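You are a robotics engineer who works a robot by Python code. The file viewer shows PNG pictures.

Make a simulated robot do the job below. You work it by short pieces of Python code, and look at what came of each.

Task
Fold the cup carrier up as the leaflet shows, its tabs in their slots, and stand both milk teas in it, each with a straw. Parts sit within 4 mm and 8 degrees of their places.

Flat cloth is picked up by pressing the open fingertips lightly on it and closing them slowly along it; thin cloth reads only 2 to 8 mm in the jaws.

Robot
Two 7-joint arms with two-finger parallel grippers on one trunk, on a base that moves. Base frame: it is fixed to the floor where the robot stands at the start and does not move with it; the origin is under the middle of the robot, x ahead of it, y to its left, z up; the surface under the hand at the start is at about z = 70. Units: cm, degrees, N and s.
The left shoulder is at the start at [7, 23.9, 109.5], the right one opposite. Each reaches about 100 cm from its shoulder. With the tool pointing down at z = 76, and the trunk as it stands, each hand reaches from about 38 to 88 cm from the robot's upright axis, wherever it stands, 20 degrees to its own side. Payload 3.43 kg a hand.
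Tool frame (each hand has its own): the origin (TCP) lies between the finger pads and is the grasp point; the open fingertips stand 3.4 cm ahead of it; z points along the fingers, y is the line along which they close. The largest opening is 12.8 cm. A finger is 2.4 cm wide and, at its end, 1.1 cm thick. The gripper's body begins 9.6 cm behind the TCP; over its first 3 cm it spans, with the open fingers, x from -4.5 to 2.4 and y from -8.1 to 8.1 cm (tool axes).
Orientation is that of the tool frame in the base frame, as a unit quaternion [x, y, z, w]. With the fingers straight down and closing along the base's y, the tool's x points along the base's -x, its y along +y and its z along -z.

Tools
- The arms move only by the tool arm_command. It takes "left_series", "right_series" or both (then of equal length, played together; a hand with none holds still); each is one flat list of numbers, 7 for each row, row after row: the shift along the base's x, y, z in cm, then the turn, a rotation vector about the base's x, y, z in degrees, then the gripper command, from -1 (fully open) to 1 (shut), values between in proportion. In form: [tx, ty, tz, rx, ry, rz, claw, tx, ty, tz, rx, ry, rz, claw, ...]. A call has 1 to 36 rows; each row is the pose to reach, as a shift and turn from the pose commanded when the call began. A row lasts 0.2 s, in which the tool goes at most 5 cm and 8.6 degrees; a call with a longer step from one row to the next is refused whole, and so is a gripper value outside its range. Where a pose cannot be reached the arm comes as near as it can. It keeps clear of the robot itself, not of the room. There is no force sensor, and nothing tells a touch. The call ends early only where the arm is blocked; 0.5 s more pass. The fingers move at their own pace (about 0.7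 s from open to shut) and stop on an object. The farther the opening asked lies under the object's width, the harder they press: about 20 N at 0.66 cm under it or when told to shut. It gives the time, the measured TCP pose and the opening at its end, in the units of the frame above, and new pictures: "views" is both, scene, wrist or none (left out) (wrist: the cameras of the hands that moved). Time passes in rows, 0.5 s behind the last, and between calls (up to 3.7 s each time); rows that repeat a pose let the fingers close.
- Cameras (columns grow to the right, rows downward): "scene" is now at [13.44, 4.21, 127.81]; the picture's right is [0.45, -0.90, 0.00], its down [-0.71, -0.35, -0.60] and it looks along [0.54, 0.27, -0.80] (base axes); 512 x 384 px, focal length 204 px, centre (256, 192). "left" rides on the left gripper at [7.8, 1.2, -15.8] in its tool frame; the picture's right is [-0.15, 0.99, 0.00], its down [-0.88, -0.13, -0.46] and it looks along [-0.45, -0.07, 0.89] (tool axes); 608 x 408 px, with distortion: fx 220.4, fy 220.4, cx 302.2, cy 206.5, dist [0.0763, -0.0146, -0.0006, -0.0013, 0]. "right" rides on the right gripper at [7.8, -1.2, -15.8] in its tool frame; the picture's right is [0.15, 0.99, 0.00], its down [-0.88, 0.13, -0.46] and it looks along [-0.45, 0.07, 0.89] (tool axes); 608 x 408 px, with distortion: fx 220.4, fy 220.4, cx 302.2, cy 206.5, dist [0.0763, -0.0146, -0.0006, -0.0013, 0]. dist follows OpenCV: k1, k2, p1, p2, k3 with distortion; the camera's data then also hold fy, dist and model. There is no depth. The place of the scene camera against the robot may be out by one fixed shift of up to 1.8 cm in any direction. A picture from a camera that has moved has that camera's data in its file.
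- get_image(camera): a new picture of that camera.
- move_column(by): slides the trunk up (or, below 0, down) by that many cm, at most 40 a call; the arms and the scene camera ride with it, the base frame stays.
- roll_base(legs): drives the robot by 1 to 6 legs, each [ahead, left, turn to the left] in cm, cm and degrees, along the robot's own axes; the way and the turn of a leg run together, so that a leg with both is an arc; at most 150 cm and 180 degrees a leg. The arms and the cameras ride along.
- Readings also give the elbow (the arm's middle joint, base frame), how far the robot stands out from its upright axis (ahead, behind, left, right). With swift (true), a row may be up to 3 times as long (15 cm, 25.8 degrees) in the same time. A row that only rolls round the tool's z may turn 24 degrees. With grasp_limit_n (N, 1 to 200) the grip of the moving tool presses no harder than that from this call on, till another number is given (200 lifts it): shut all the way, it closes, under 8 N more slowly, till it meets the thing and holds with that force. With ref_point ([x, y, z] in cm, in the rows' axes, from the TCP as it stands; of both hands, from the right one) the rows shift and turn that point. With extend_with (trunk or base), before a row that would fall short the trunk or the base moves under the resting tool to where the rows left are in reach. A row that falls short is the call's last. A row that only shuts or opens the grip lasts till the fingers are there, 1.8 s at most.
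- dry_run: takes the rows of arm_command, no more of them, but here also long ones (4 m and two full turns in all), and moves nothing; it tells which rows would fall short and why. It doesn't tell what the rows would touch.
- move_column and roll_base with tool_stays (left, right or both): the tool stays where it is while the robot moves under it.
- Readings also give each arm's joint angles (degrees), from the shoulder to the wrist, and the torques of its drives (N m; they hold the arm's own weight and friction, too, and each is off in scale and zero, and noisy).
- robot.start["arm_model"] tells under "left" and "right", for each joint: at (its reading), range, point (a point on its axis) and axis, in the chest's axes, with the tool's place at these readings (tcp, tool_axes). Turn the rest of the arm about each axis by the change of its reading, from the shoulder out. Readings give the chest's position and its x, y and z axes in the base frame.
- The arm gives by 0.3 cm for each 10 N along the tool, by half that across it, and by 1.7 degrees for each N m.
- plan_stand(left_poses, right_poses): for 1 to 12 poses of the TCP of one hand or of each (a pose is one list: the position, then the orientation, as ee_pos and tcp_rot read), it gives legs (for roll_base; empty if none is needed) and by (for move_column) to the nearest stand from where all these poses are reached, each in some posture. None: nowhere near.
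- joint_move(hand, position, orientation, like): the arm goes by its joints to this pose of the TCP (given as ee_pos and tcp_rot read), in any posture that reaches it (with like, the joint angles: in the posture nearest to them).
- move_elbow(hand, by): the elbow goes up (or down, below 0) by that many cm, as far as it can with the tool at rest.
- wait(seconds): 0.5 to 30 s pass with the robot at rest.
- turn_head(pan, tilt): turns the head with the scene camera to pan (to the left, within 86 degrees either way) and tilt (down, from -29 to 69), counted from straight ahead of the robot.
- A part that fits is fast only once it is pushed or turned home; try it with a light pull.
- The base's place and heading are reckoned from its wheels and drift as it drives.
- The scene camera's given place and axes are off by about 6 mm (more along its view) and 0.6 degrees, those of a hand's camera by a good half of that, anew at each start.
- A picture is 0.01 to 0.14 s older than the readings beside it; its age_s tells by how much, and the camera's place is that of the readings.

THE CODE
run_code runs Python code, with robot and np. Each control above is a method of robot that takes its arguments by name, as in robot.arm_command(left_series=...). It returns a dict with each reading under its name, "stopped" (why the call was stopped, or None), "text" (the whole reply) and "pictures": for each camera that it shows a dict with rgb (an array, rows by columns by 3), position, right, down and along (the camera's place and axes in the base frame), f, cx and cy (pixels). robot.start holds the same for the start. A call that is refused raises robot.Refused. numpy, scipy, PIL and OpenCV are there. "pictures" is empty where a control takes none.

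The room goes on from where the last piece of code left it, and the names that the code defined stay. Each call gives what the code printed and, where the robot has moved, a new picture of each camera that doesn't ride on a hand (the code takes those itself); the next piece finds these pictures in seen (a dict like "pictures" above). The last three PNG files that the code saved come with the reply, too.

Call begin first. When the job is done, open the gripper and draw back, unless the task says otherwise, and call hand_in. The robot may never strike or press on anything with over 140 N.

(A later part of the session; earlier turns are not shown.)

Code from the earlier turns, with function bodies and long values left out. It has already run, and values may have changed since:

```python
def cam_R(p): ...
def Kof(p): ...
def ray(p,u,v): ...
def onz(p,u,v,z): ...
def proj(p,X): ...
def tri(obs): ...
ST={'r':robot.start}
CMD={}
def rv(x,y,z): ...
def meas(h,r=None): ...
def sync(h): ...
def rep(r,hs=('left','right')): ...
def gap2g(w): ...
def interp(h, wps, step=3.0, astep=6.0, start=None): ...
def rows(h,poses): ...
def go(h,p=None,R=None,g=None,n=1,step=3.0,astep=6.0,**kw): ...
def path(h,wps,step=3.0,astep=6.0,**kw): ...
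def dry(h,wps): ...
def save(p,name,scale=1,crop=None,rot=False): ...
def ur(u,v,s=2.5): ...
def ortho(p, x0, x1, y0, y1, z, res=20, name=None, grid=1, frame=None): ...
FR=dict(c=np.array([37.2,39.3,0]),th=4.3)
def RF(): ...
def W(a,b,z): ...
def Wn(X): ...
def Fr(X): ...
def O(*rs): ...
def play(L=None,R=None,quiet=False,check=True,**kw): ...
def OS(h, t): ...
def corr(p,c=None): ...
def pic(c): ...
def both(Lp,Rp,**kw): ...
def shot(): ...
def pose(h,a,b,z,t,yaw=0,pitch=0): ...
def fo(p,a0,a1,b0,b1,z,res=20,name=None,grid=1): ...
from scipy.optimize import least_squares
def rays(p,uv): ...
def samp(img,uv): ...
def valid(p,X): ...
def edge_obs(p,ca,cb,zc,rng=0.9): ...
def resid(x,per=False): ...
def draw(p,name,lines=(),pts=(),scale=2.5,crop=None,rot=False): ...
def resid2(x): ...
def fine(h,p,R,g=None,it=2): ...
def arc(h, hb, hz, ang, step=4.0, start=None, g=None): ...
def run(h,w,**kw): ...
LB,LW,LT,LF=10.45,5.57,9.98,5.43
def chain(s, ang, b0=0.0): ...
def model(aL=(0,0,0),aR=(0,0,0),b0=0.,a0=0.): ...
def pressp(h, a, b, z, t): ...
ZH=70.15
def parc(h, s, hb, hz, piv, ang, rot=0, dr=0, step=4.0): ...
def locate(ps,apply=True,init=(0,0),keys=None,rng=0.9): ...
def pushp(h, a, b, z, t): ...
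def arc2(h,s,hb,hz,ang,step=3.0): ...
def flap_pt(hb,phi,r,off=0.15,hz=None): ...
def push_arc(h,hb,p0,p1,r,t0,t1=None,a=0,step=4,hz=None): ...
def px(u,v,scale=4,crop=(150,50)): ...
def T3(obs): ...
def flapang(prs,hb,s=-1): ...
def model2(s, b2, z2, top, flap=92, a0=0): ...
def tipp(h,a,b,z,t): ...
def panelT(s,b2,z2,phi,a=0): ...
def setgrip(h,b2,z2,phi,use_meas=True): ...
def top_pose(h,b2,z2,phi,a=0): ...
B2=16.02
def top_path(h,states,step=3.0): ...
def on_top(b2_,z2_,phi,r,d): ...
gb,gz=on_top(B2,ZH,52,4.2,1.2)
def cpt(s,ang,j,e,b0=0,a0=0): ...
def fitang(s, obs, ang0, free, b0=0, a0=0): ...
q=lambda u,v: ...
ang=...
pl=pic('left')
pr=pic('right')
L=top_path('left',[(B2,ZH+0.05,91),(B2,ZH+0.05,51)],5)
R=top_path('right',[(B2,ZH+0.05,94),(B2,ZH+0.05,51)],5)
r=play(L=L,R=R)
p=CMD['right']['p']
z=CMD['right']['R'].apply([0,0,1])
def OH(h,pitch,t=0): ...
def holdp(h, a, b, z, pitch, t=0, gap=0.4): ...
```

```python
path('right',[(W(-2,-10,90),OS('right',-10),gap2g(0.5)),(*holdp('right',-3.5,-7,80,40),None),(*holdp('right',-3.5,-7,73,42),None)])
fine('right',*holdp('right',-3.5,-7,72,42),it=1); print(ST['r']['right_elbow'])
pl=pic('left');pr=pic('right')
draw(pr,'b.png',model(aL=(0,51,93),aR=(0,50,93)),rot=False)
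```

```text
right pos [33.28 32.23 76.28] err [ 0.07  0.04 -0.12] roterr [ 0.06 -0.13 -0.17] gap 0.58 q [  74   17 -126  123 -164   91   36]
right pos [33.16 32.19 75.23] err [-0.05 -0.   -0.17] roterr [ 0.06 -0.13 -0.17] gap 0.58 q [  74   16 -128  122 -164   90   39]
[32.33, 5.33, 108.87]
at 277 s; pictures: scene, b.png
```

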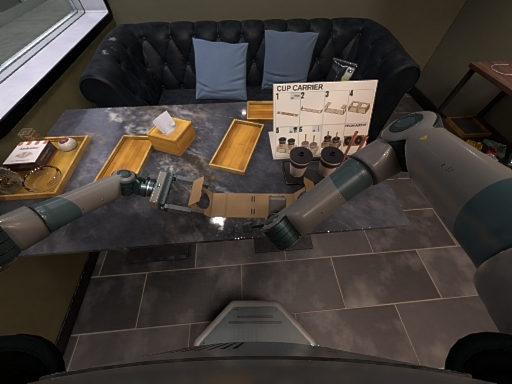

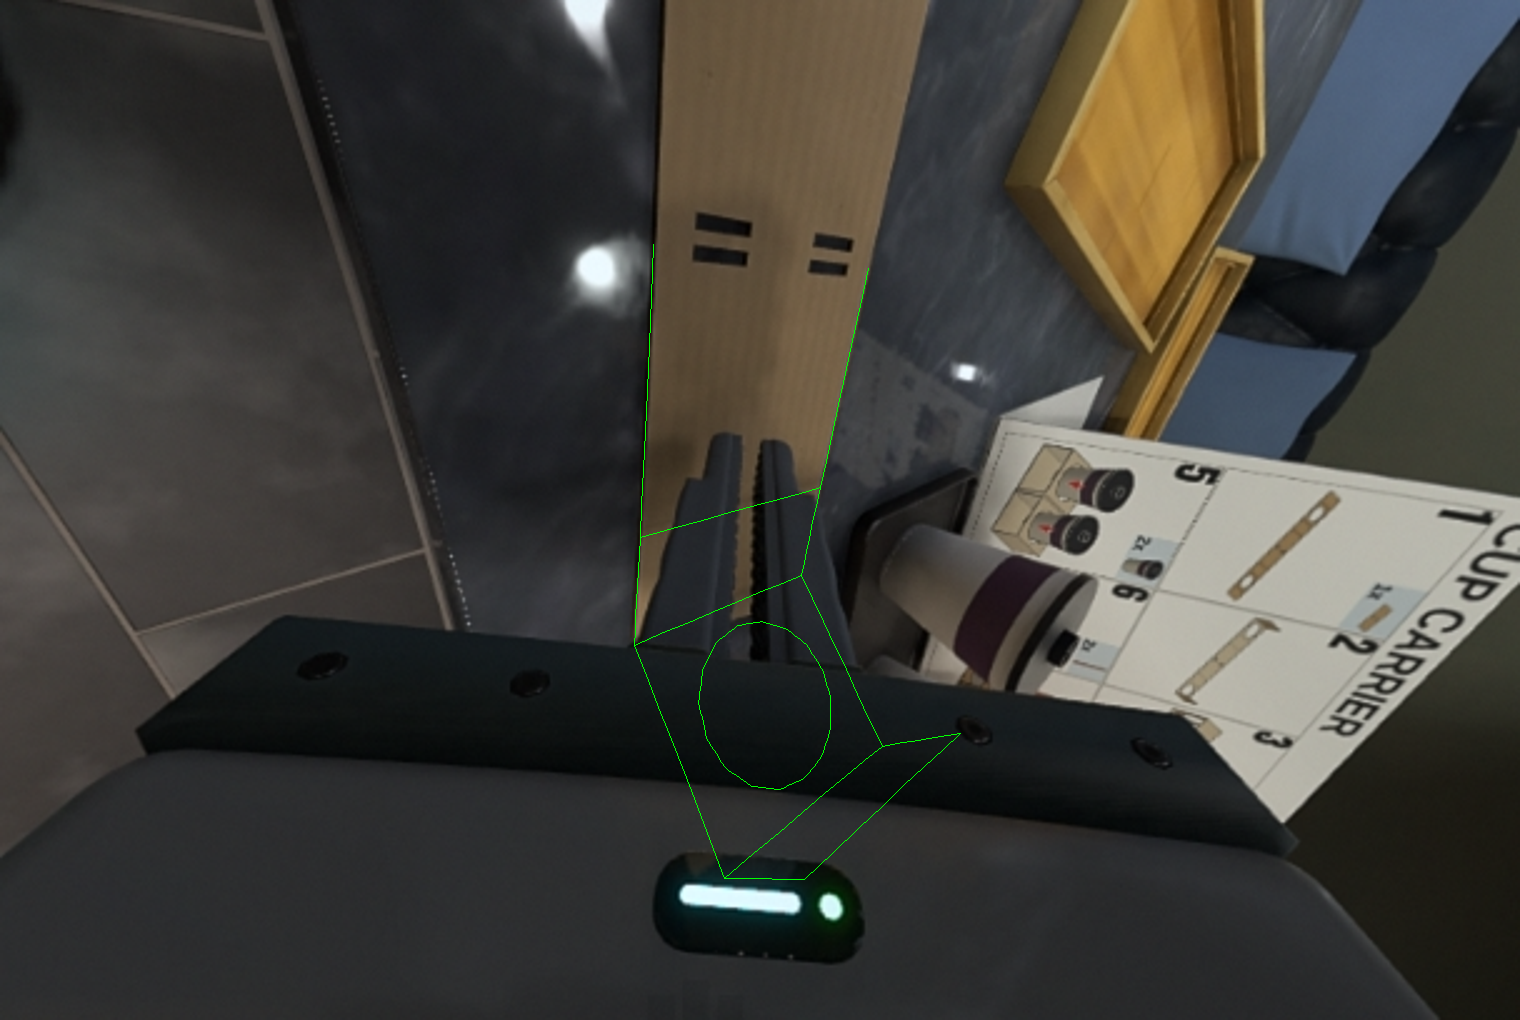

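```python
for z in (70.8,70.3,69.9,69.6):
    r=go('right',*holdp('right',-3.5,-7,z,42),n=2); print(r['right_joint torques'])
def wall_state(th,c2,dr=0.):
    t=np.radians(th); return (LB+(LW+dr)*np.cos(t),ZH+(LW+dr)*np.sin(t),th+c2)
def wall_path(h,sts,step=3.0,a=0):
    out=[]
    for s0,s1 in zip(sts[:-1],sts[1:]):
        s0=np.array(s0,float);s1=np.array(s1,float); n=max(1,int(np.ceil(max(abs(s1[0]-s0[0]),abs(s1[:2].sum()-s0[:2].sum()))/step)))
        for i in range(1,n+1): out.append((*top_pose(h,*wall_state(*(s0+(s1-s0)*i/n)),a=a),None))
    return interp(h,out)
sync('left')
r=run('left',wall_path('left',[(0,51),(20,62),(50,58)])); print(r['left_joint torques'])
pl=pic('left');pr=pic('right')
draw(pl,'a.png',model(aL=(50,58,93),aR=(0,50,93)));draw(pr,'b.png',model(aL=(50,58,93),aR=(0,50,93)))
```

```text
right pos [33.25 32.14 74.1 ] err [ 0.04 -0.05 -0.1 ] roterr [ 0.14 -0.2  -0.14] gap 0.58 q [  75   14 -132  120 -164   88   42]
[24.88, -0.89, 8.4, 3.53, -0.39, 0.45, -0.33]
right pos [33.15 32.29 73.68] err [-0.06  0.1  -0.02] roterr [ 0.04 -0.31 -0.09] gap 0.54 q [  76   13 -133  120 -164   88   43]
[23.83, -0.99, 7.62, 3.21, -0.08, 0.03, -0.21]
right pos [33.08 32.28 73.64] err [-0.13  0.09  0.34] roterr [ 0.01 -0.49 -0.02] gap 0.45 q [  76   13 -134  120 -164   88   44]
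[21.02, -0.56, 5.03, 0.64, 0.3, -0.78, -0.19]
right pos [33.08 32.26 73.52] err [-0.13  0.07  0.52] roterr [-0.08 -0.49 -0.23] gap 0.37 q [  76   12 -134  120 -164   88   45]
[19.82, -0.06, 4.65, 1.03, 0.46, -1.71, 0.02]
left pos [36.72 51.84 81.34] err [ 0.09  0.06 -0.02] roterr [-0.02 -0.13  0.07] gap 10.72 q [ 76  38 -99 107  78 -66 160]
[24.98, 0.35, 9.59, 2.24, 0.16, 0.56, 0.14]
at 284 s; pictures: scene, a.png, b.png
```

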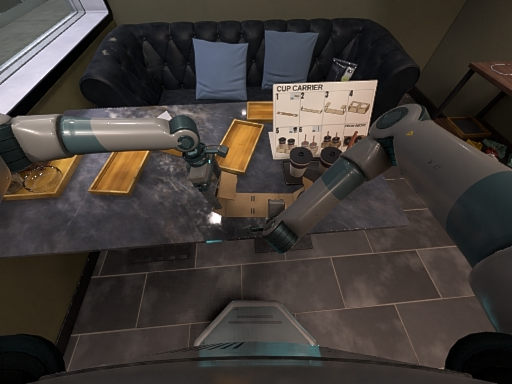

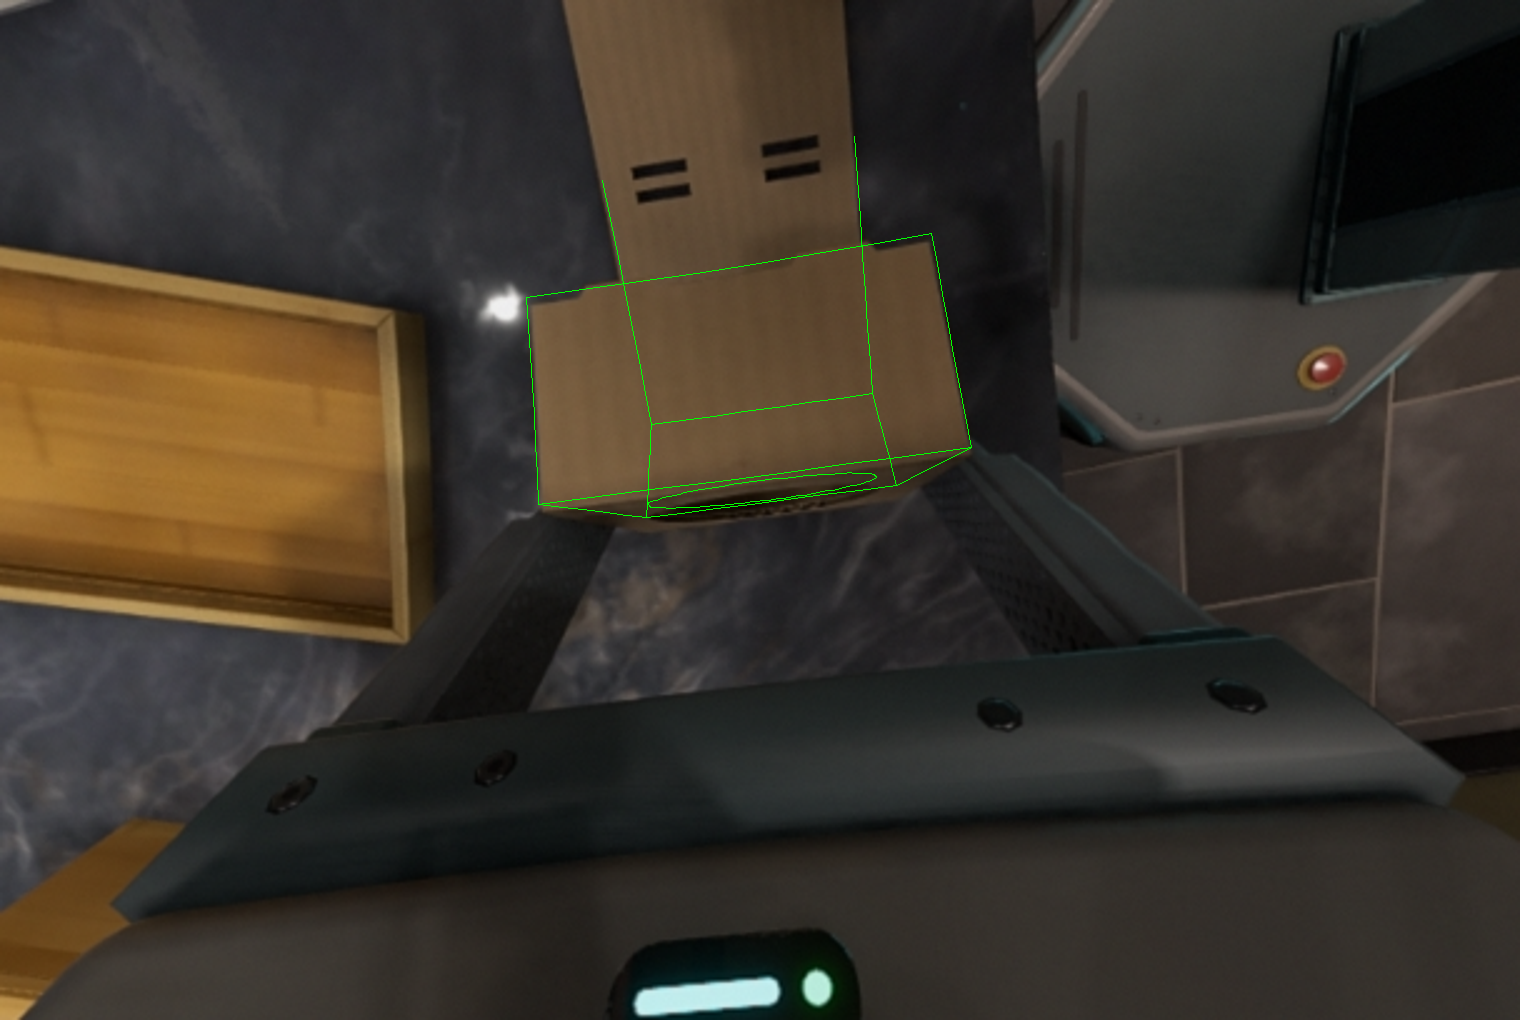

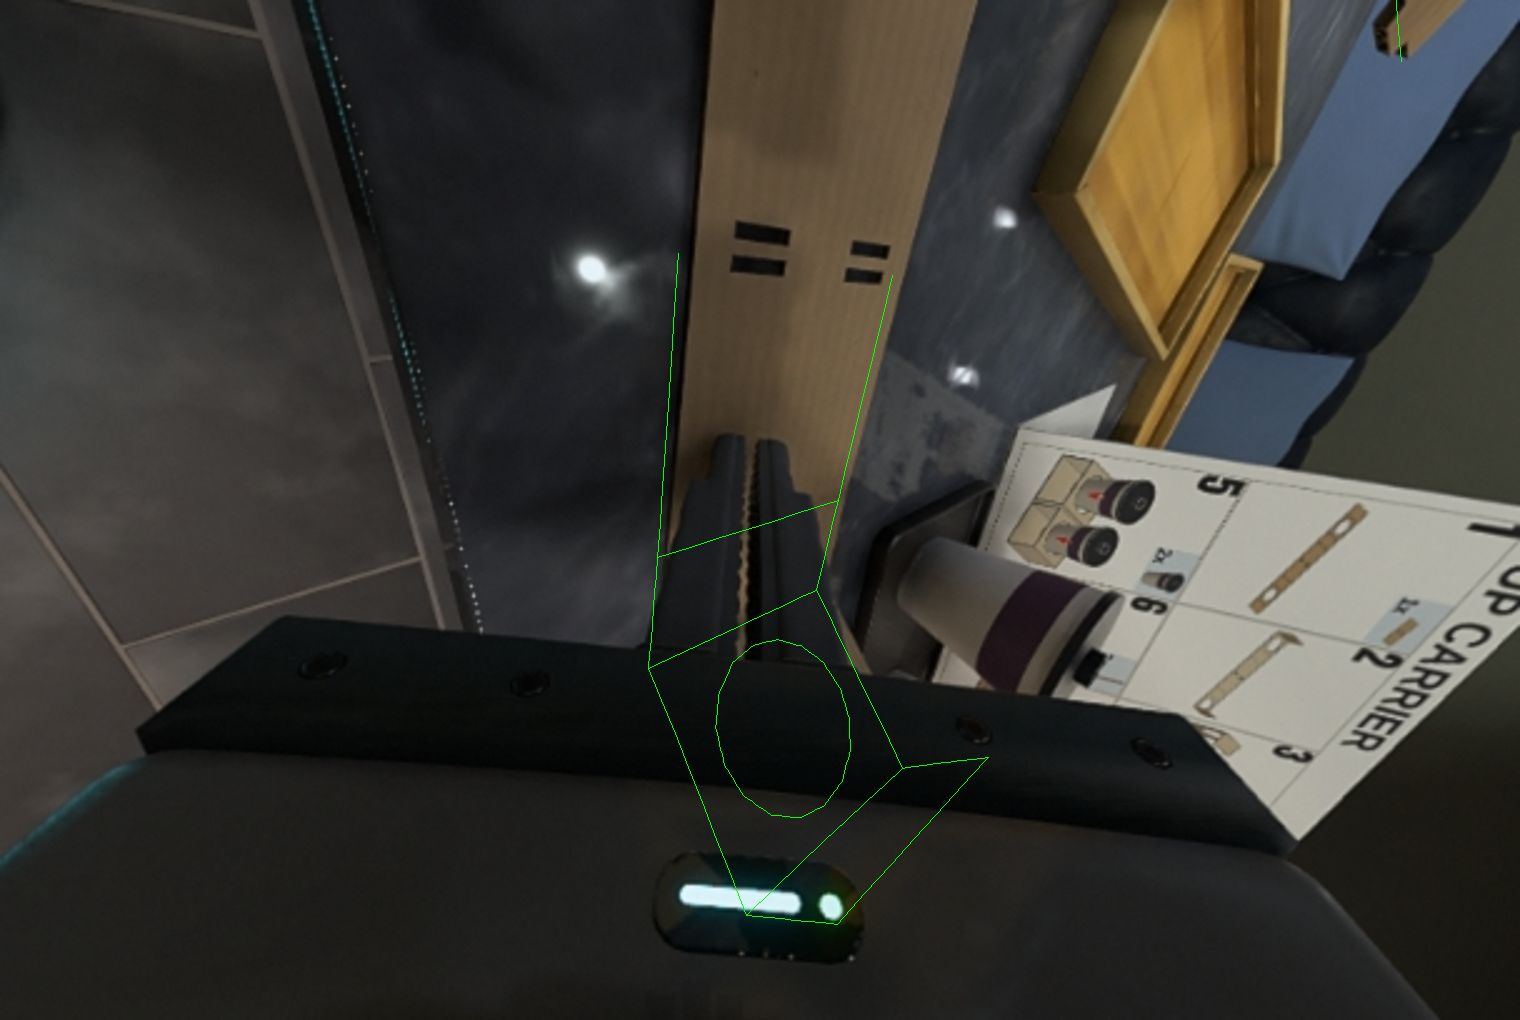

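```python
for l,rr in (((793,171),(762,234)),((663,194),(870,249)),((790,146),(758,266)),((659,169),(864,276))):
    print(T3([(pl,*q(*l)),(pr,*q(*rr))]))
```

```text
(array([-2.69,  0.88, 70.6 ]), [np.float64(0.06), np.float64(0.06)])
(array([ 2.9 ,  0.9 , 70.57]), [np.float64(0.06), np.float64(0.06)])
(array([-2.67, -0.01, 70.59]), [np.float64(0.06), np.float64(0.06)])
(array([ 2.89, -0.01, 70.58]), [np.float64(0.06), np.float64(0.06)])
at 284 s; pictures: none, as the robot has not moved
```

```python
p_old=dict(pr); p_old['position']=pr['position']+np.array([33.16,32.19,75.23])-pr['tp']
D=rv(0.14,0.36,0.06); p_old['position']=np.array([33.16,32.19,75.23])+D.apply(pr['position']-pr['tp']); p_old['right'],p_old['down'],p_old['along']=D.apply(cam_R(pr))
for uv in ((723,225),(720,256),(833,243),(828,268)): print(Fr(onz(p_old,*q(*uv),70.3)))
print(T3([(pl,*q(530,306)),(pr,*q(1400,58))]), T3([(pl,*q(930,241)),(pr,*q(1400,58))]))
print(Fr(cpt(1,(50,58,93),3,1)),Fr(cpt(1,(50,58,93),3,-1)))
print('left cam',Fr(pl['position']),'right cam',Fr(pr['position']))
save(seen['scene'],'a.png',8,crop=(180,150,330,250))
save(pr,'b.png',5,crop=(240,0,608,200))
```

```text
[-2.54  0.75 70.3 ]
[-2.54 -0.17 70.3 ]
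[ 3.16  0.73 70.3 ]
[ 3.14 -0.17 70.3 ]
(array([ 5.24,  6.02, 81.89]), [np.float64(0.06), np.float64(0.06)]) (array([-4.6 ,  4.98, 83.09]), [np.float64(1.24), np.float64(1.24)])
[ 5.22  5.88 81.96] [-5.22  5.88 81.96]
left cam [-0.99  8.24 97.48] right cam [-15.94   1.12  84.75]
at 284 s; pictures: a.png, b.png
```

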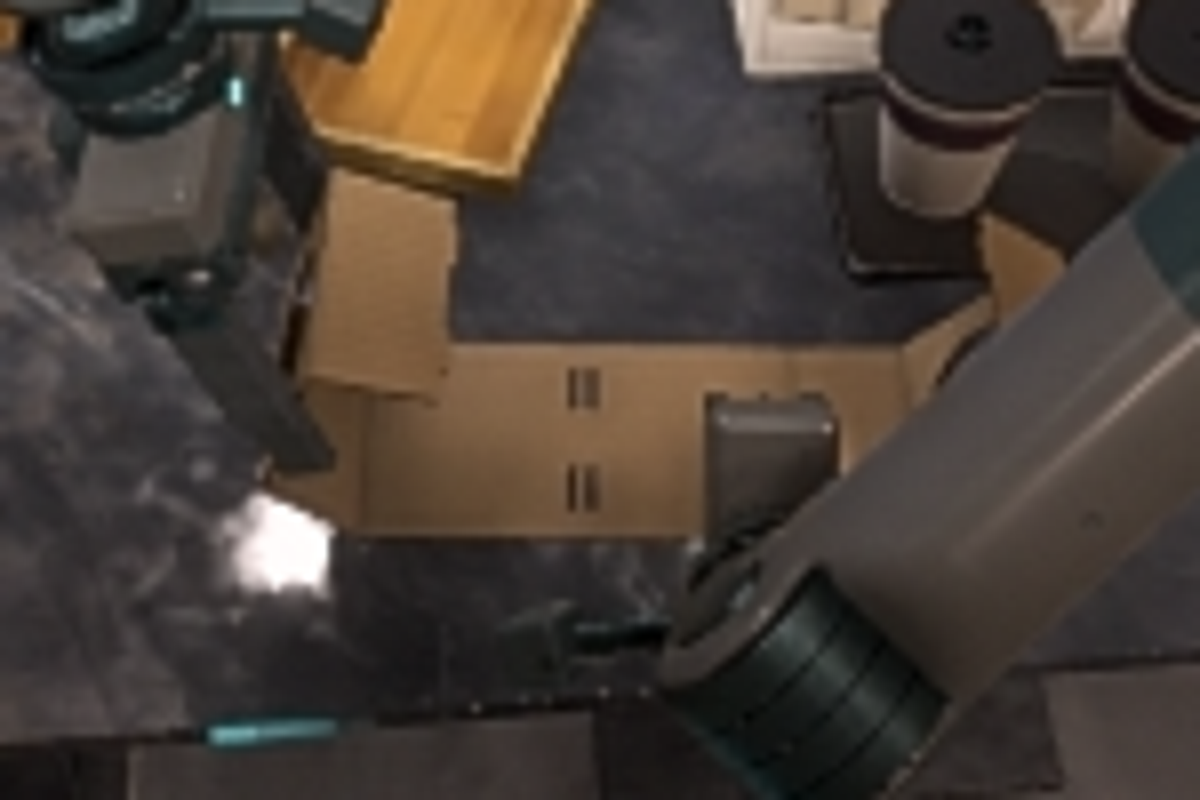

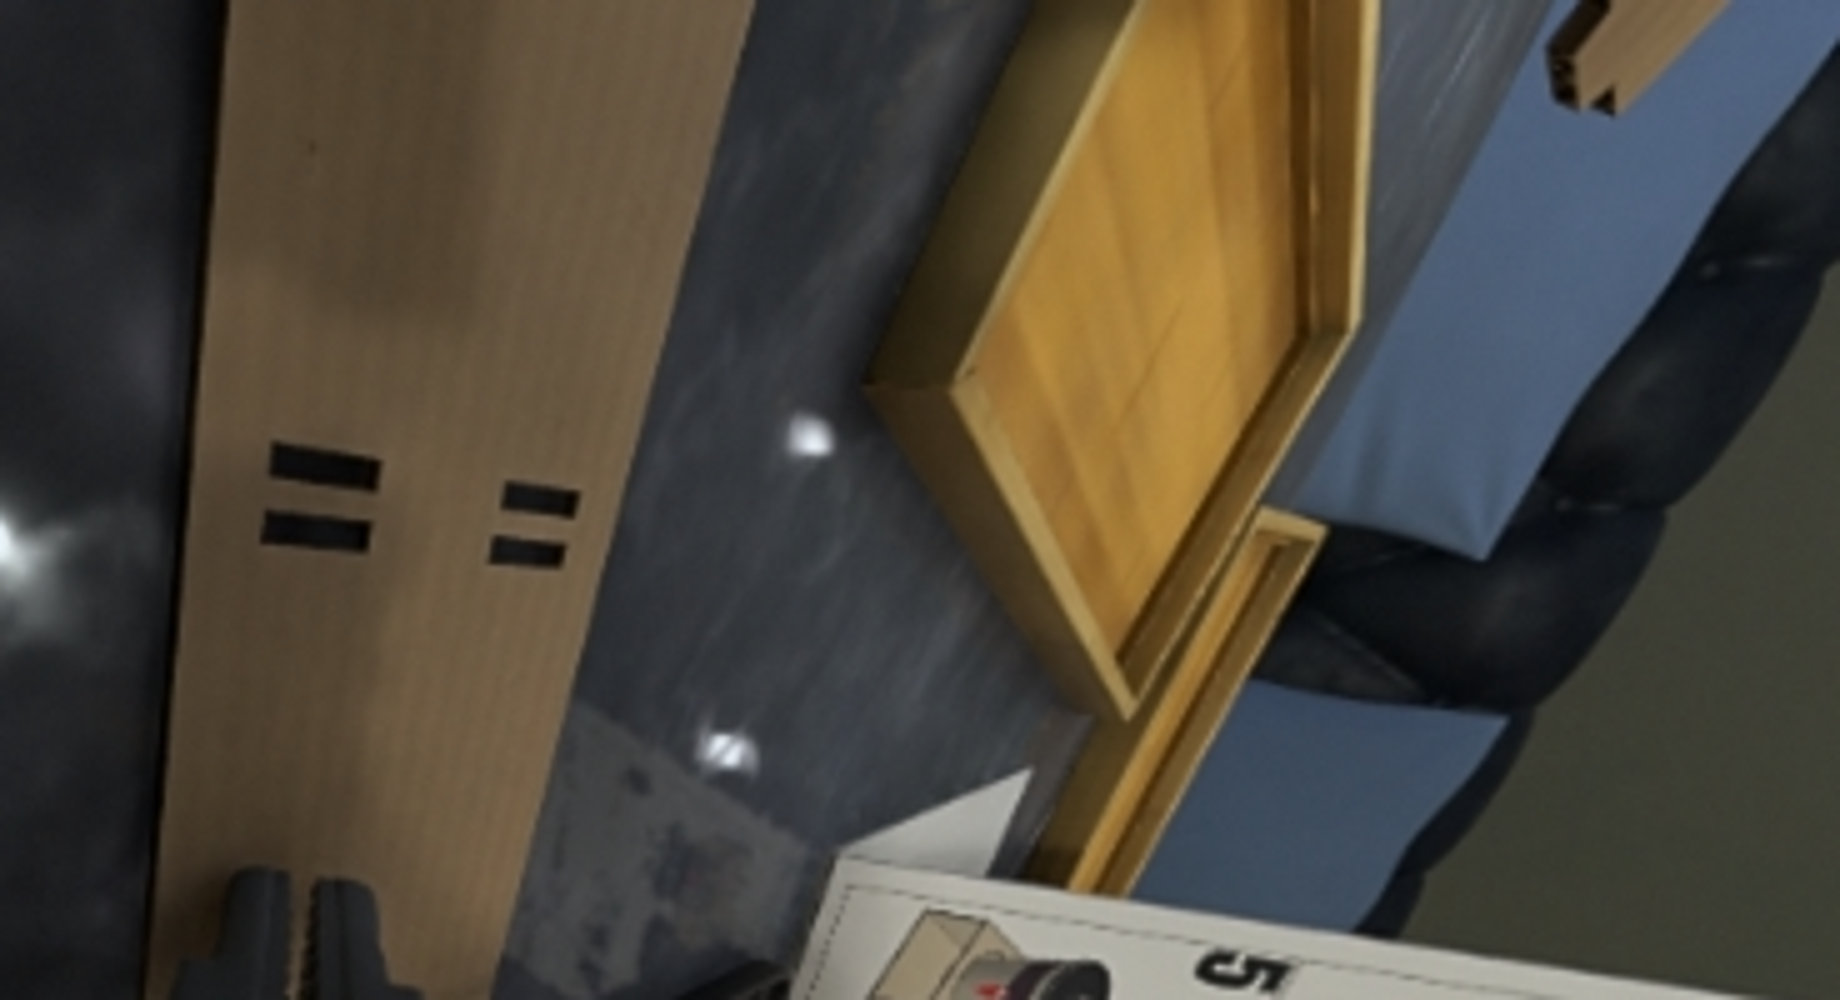

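```python
FR['c']=W(0,0.27,0)
r=run('left',wall_path('left',[(50,58),(72,54),(94,43)])); print(r['left_joint torques'])
pl=pic('left');pr=pic('right')
draw(pl,'a.png',model(aL=(94,43,93),aR=(0,50,93)));draw(pr,'b.png',model(aL=(94,43,93),aR=(0,50,93)))
```

```text
left pos [37.17 45.17 80.87] err [ 0.05  0.22 -0.06] roterr [ 0.01 -0.1   0.09] gap 10.72 q [  76   14 -100   95   73  -95  173]
[26.52, -3.05, 9.53, 1.98, 0.25, -0.05, 0.0]
at 288 s; pictures: scene, a.png, b.png
```

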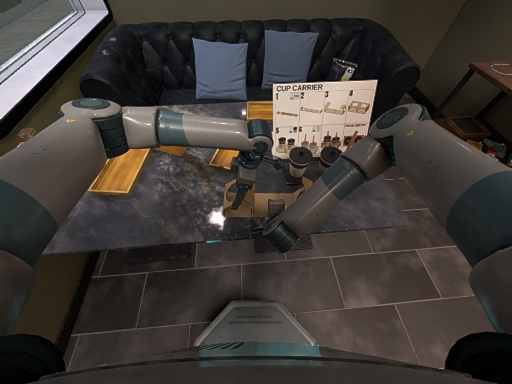

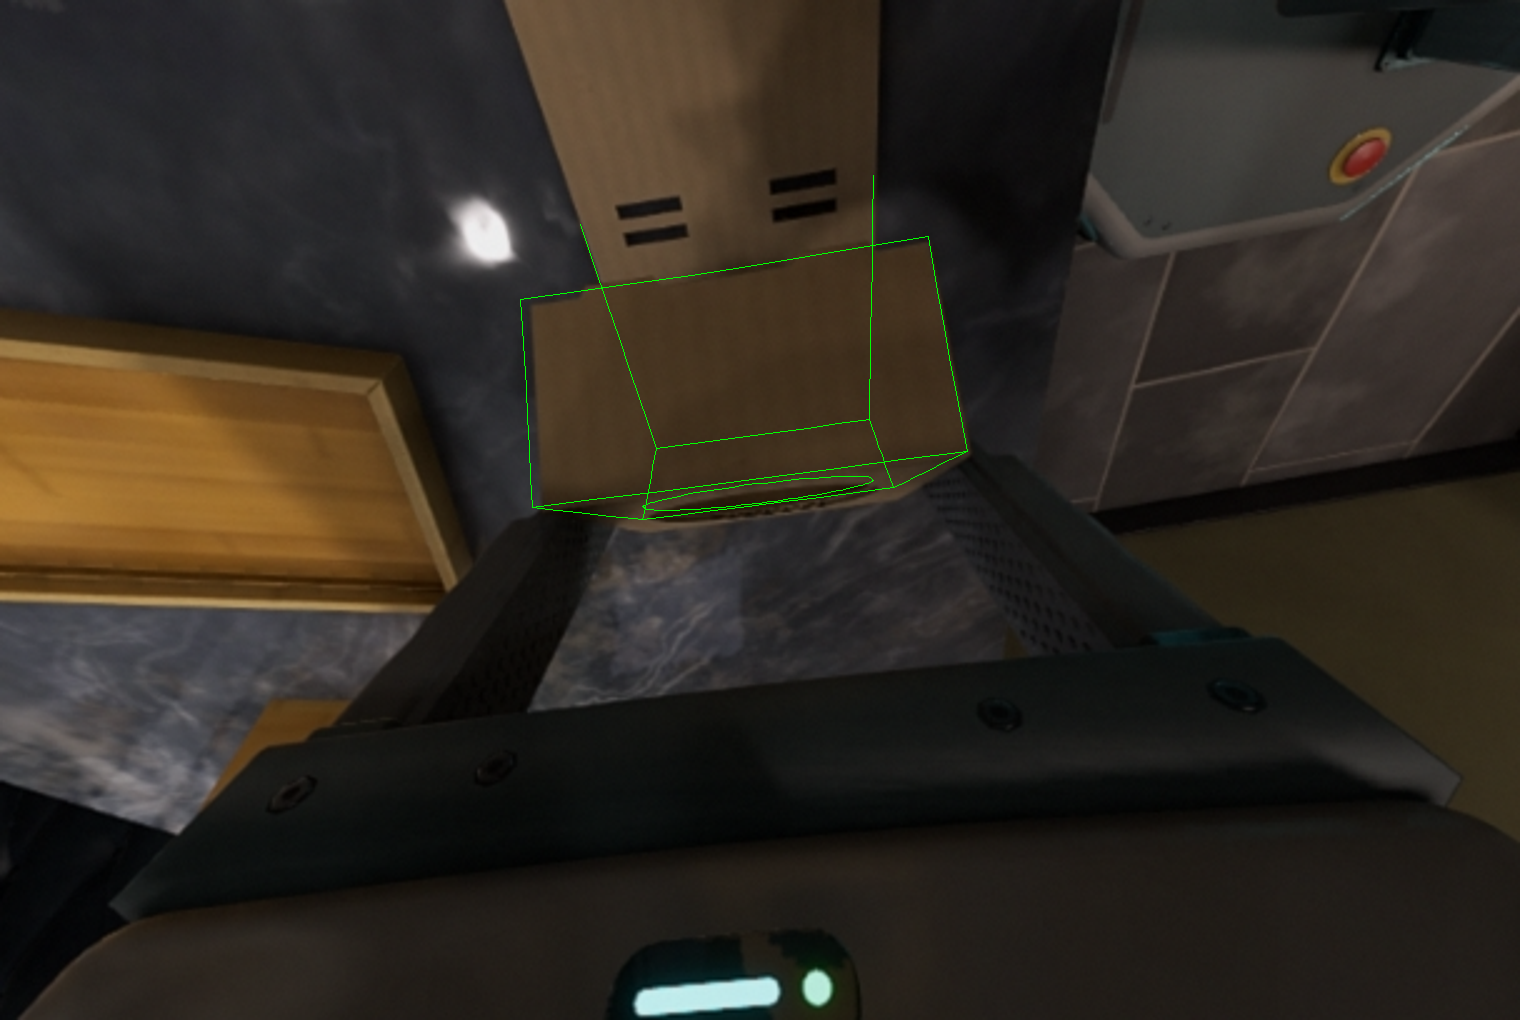

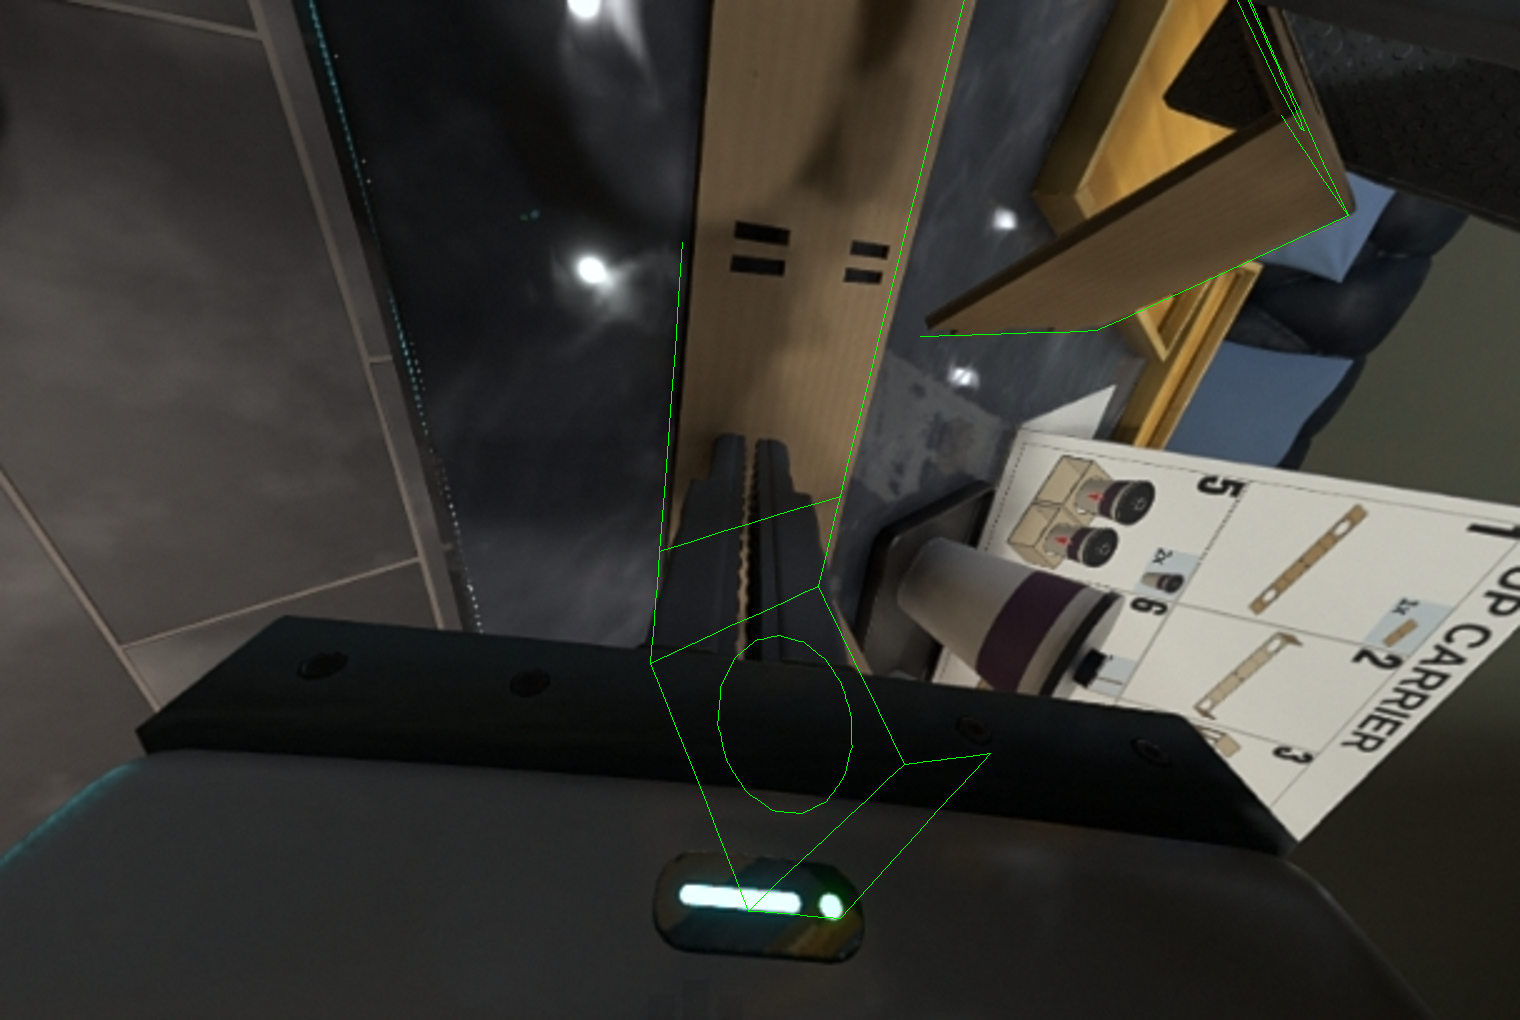

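```python
r=run('left',wall_path('left',[(94,43),(72,50),(50,50)],4))
go('left',g=-1,n=4)
b2s,z2s,ph=wall_state(50,50)
gb,gz=on_top(b2s,z2s,ph,6.3,2.0)
path('left',[(*tipp('left',0,gb+0.5,gz,-50),None),(*tipp('left',0,gb,gz,-84),None)],astep=5)
fine('left',*tipp('left',0,gb,gz,-84),it=1); print(ST['r']['left_elbow'])
pl=pic('left');pr=pic('right')
draw(pl,'a.png',model(aL=(50,50,93),aR=(0,50,93)));draw(pr,'b.png',model(aL=(50,50,93),aR=(0,50,93)))
```

```text
left pos [36.69 52.86 81.68] err [ 0.15 -0.17  0.15] roterr [-0.21 -0.2  -0.02] gap 10.72 q [ 66  43 -86 107  79 -65 152]
left pos [36.59 53.01 81.51] err [ 0.05 -0.02 -0.02] roterr [ 0.11 -0.05 -0.21] gap 12.77 q [ 66  43 -86 106  79 -66 151]
left pos [36.56 54.13 80.51] err [ 0.1   0.03 -0.12] roterr [-0.03 -0.1  -0.08] gap 12.77 q [ 31  42 -53  78 144 -63  74]
left pos [36.42 53.96 80.7 ] err [-0.04 -0.14  0.07] roterr [-0.03 -0.1  -0.08] gap 12.77 q [ 31  43 -53  79 144 -62  75]
[4.54, 87.01, 94.6]
at 297 s; pictures: scene, a.png, b.png
```

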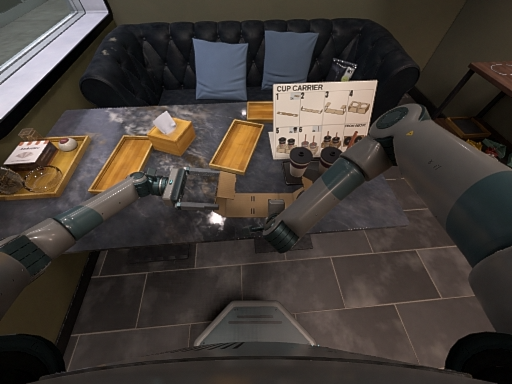

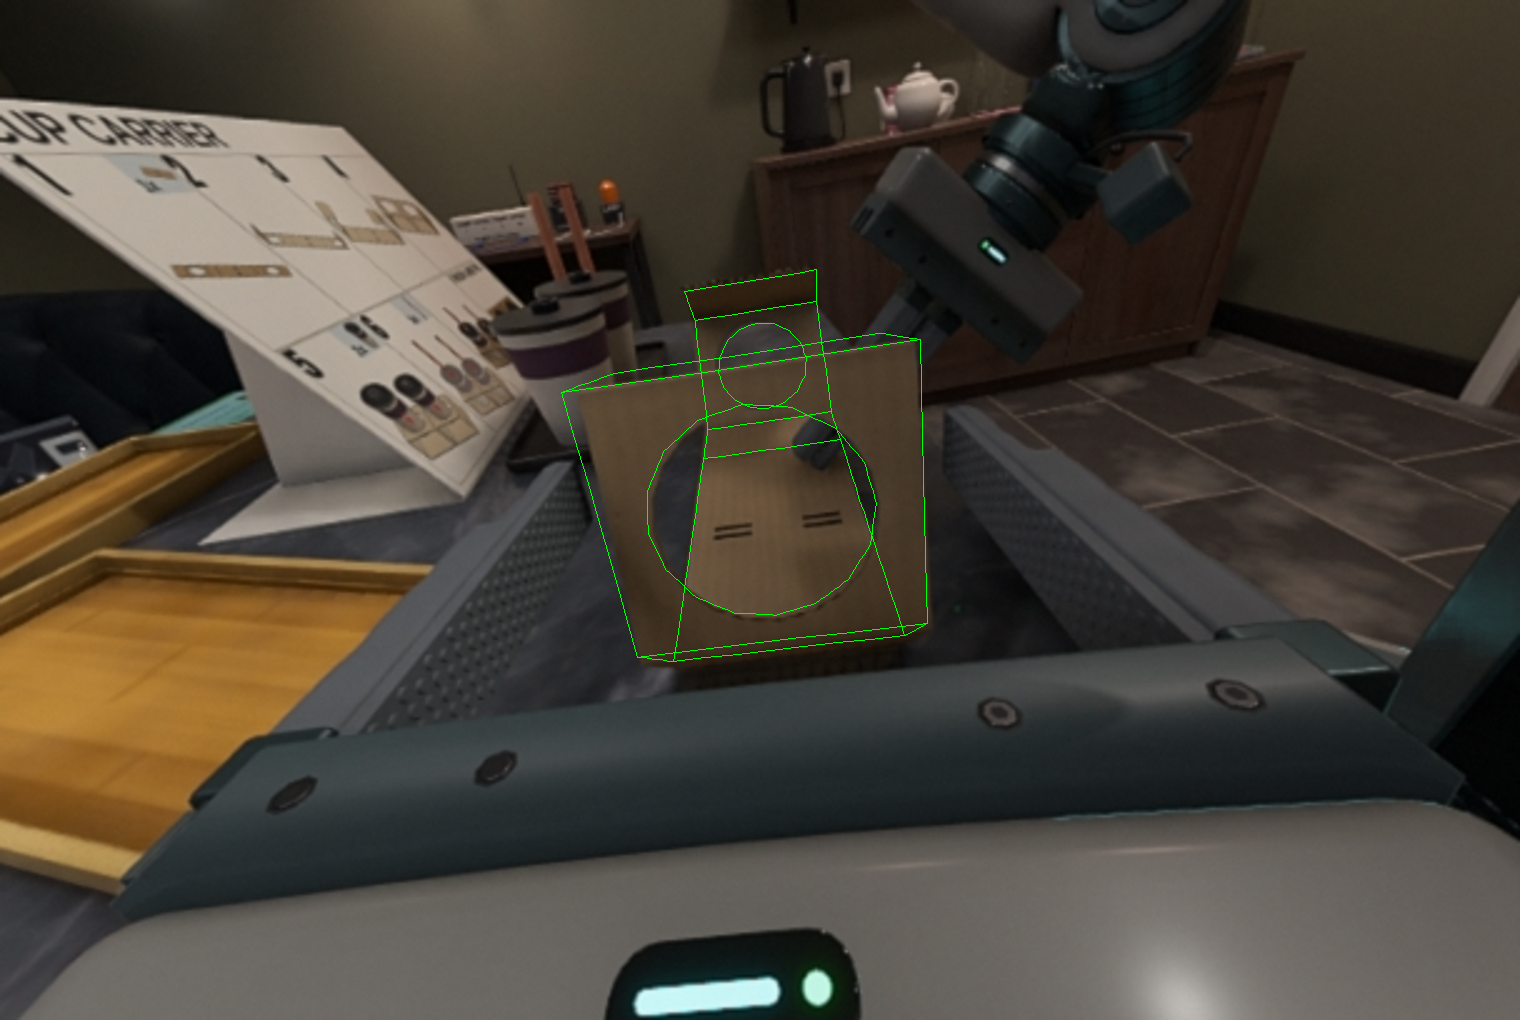

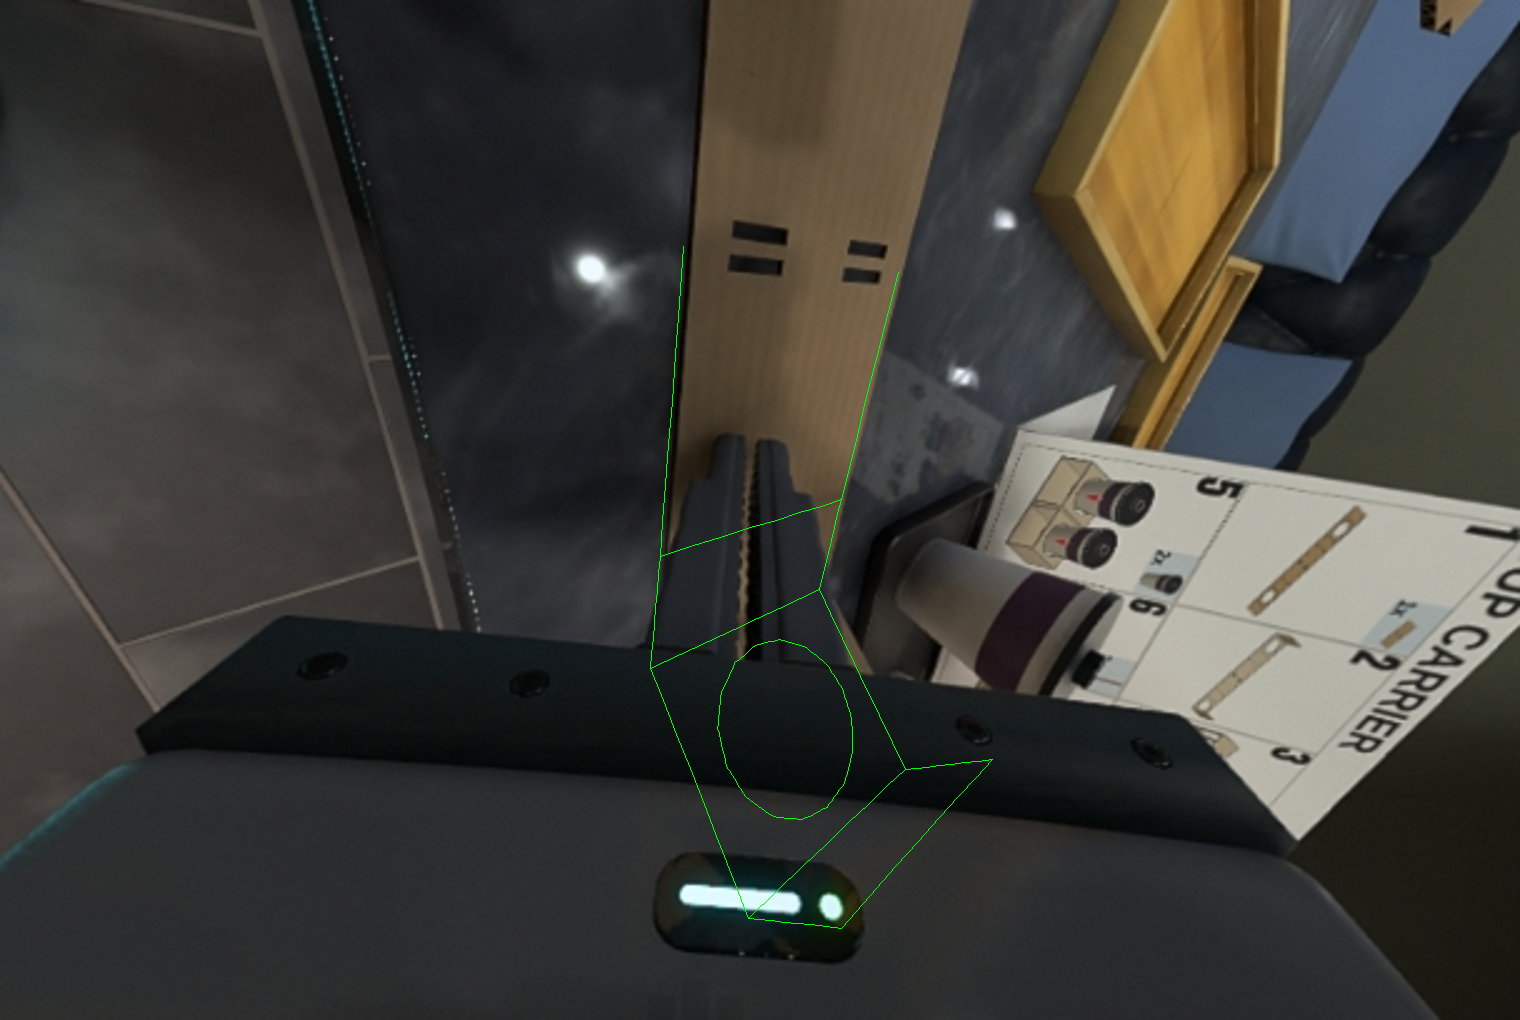

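```python
go('left',g=gap2g(11.3),n=3)
r=go('left',g=gap2g(9.9),n=6,grasp_limit_n=20)
assert r['left_finger_gap']>10.5
sync('left'); setgrip('left',*wall_state(50,49.5))
r=run('left',wall_path('left',[(50,49.5),(85,86)])); print(r['left_joint torques'])
pl=pic('left');pr=pic('right')
draw(pl,'a.png',model(aL=(85,86,93),aR=(0,50,93)),scale=4,crop=(150,0,460,260));draw(pr,'b.png',model(aL=(85,86,93),aR=(0,50,93)),scale=6,crop=(240,0,500,160))
print(chain(1,(85,86,93)))
```

```text
left pos [36.44 54.09 80.79] err [-0.02 -0.01  0.16] roterr [ 0.25 -0.03 -0.03] gap 11.27 q [ 31  43 -53  79 144 -62  75]
left pos [36.44 54.06 80.82] err [-0.02 -0.04  0.19] roterr [-0.09 -0.04 -0.14] gap 10.68 q [ 31  43 -53  79 144 -62  75]
left pos [37.22 44.79 77.91] err [ 0.11  0.06 -0.09] roterr [-0.    0.17  0.84] gap 10.68 q [ 71  29 -96 102  73 -66 165]
[22.6, 0.59, 7.26, 2.98, 0.0, -0.26, -0.2]
[[10.45 70.15]
 [10.94 75.7 ]
 [ 1.08 77.26]
 [ 0.51 71.86]
 [ 0.48 71.56]]
at 305 s; pictures: scene, a.png, b.png
```

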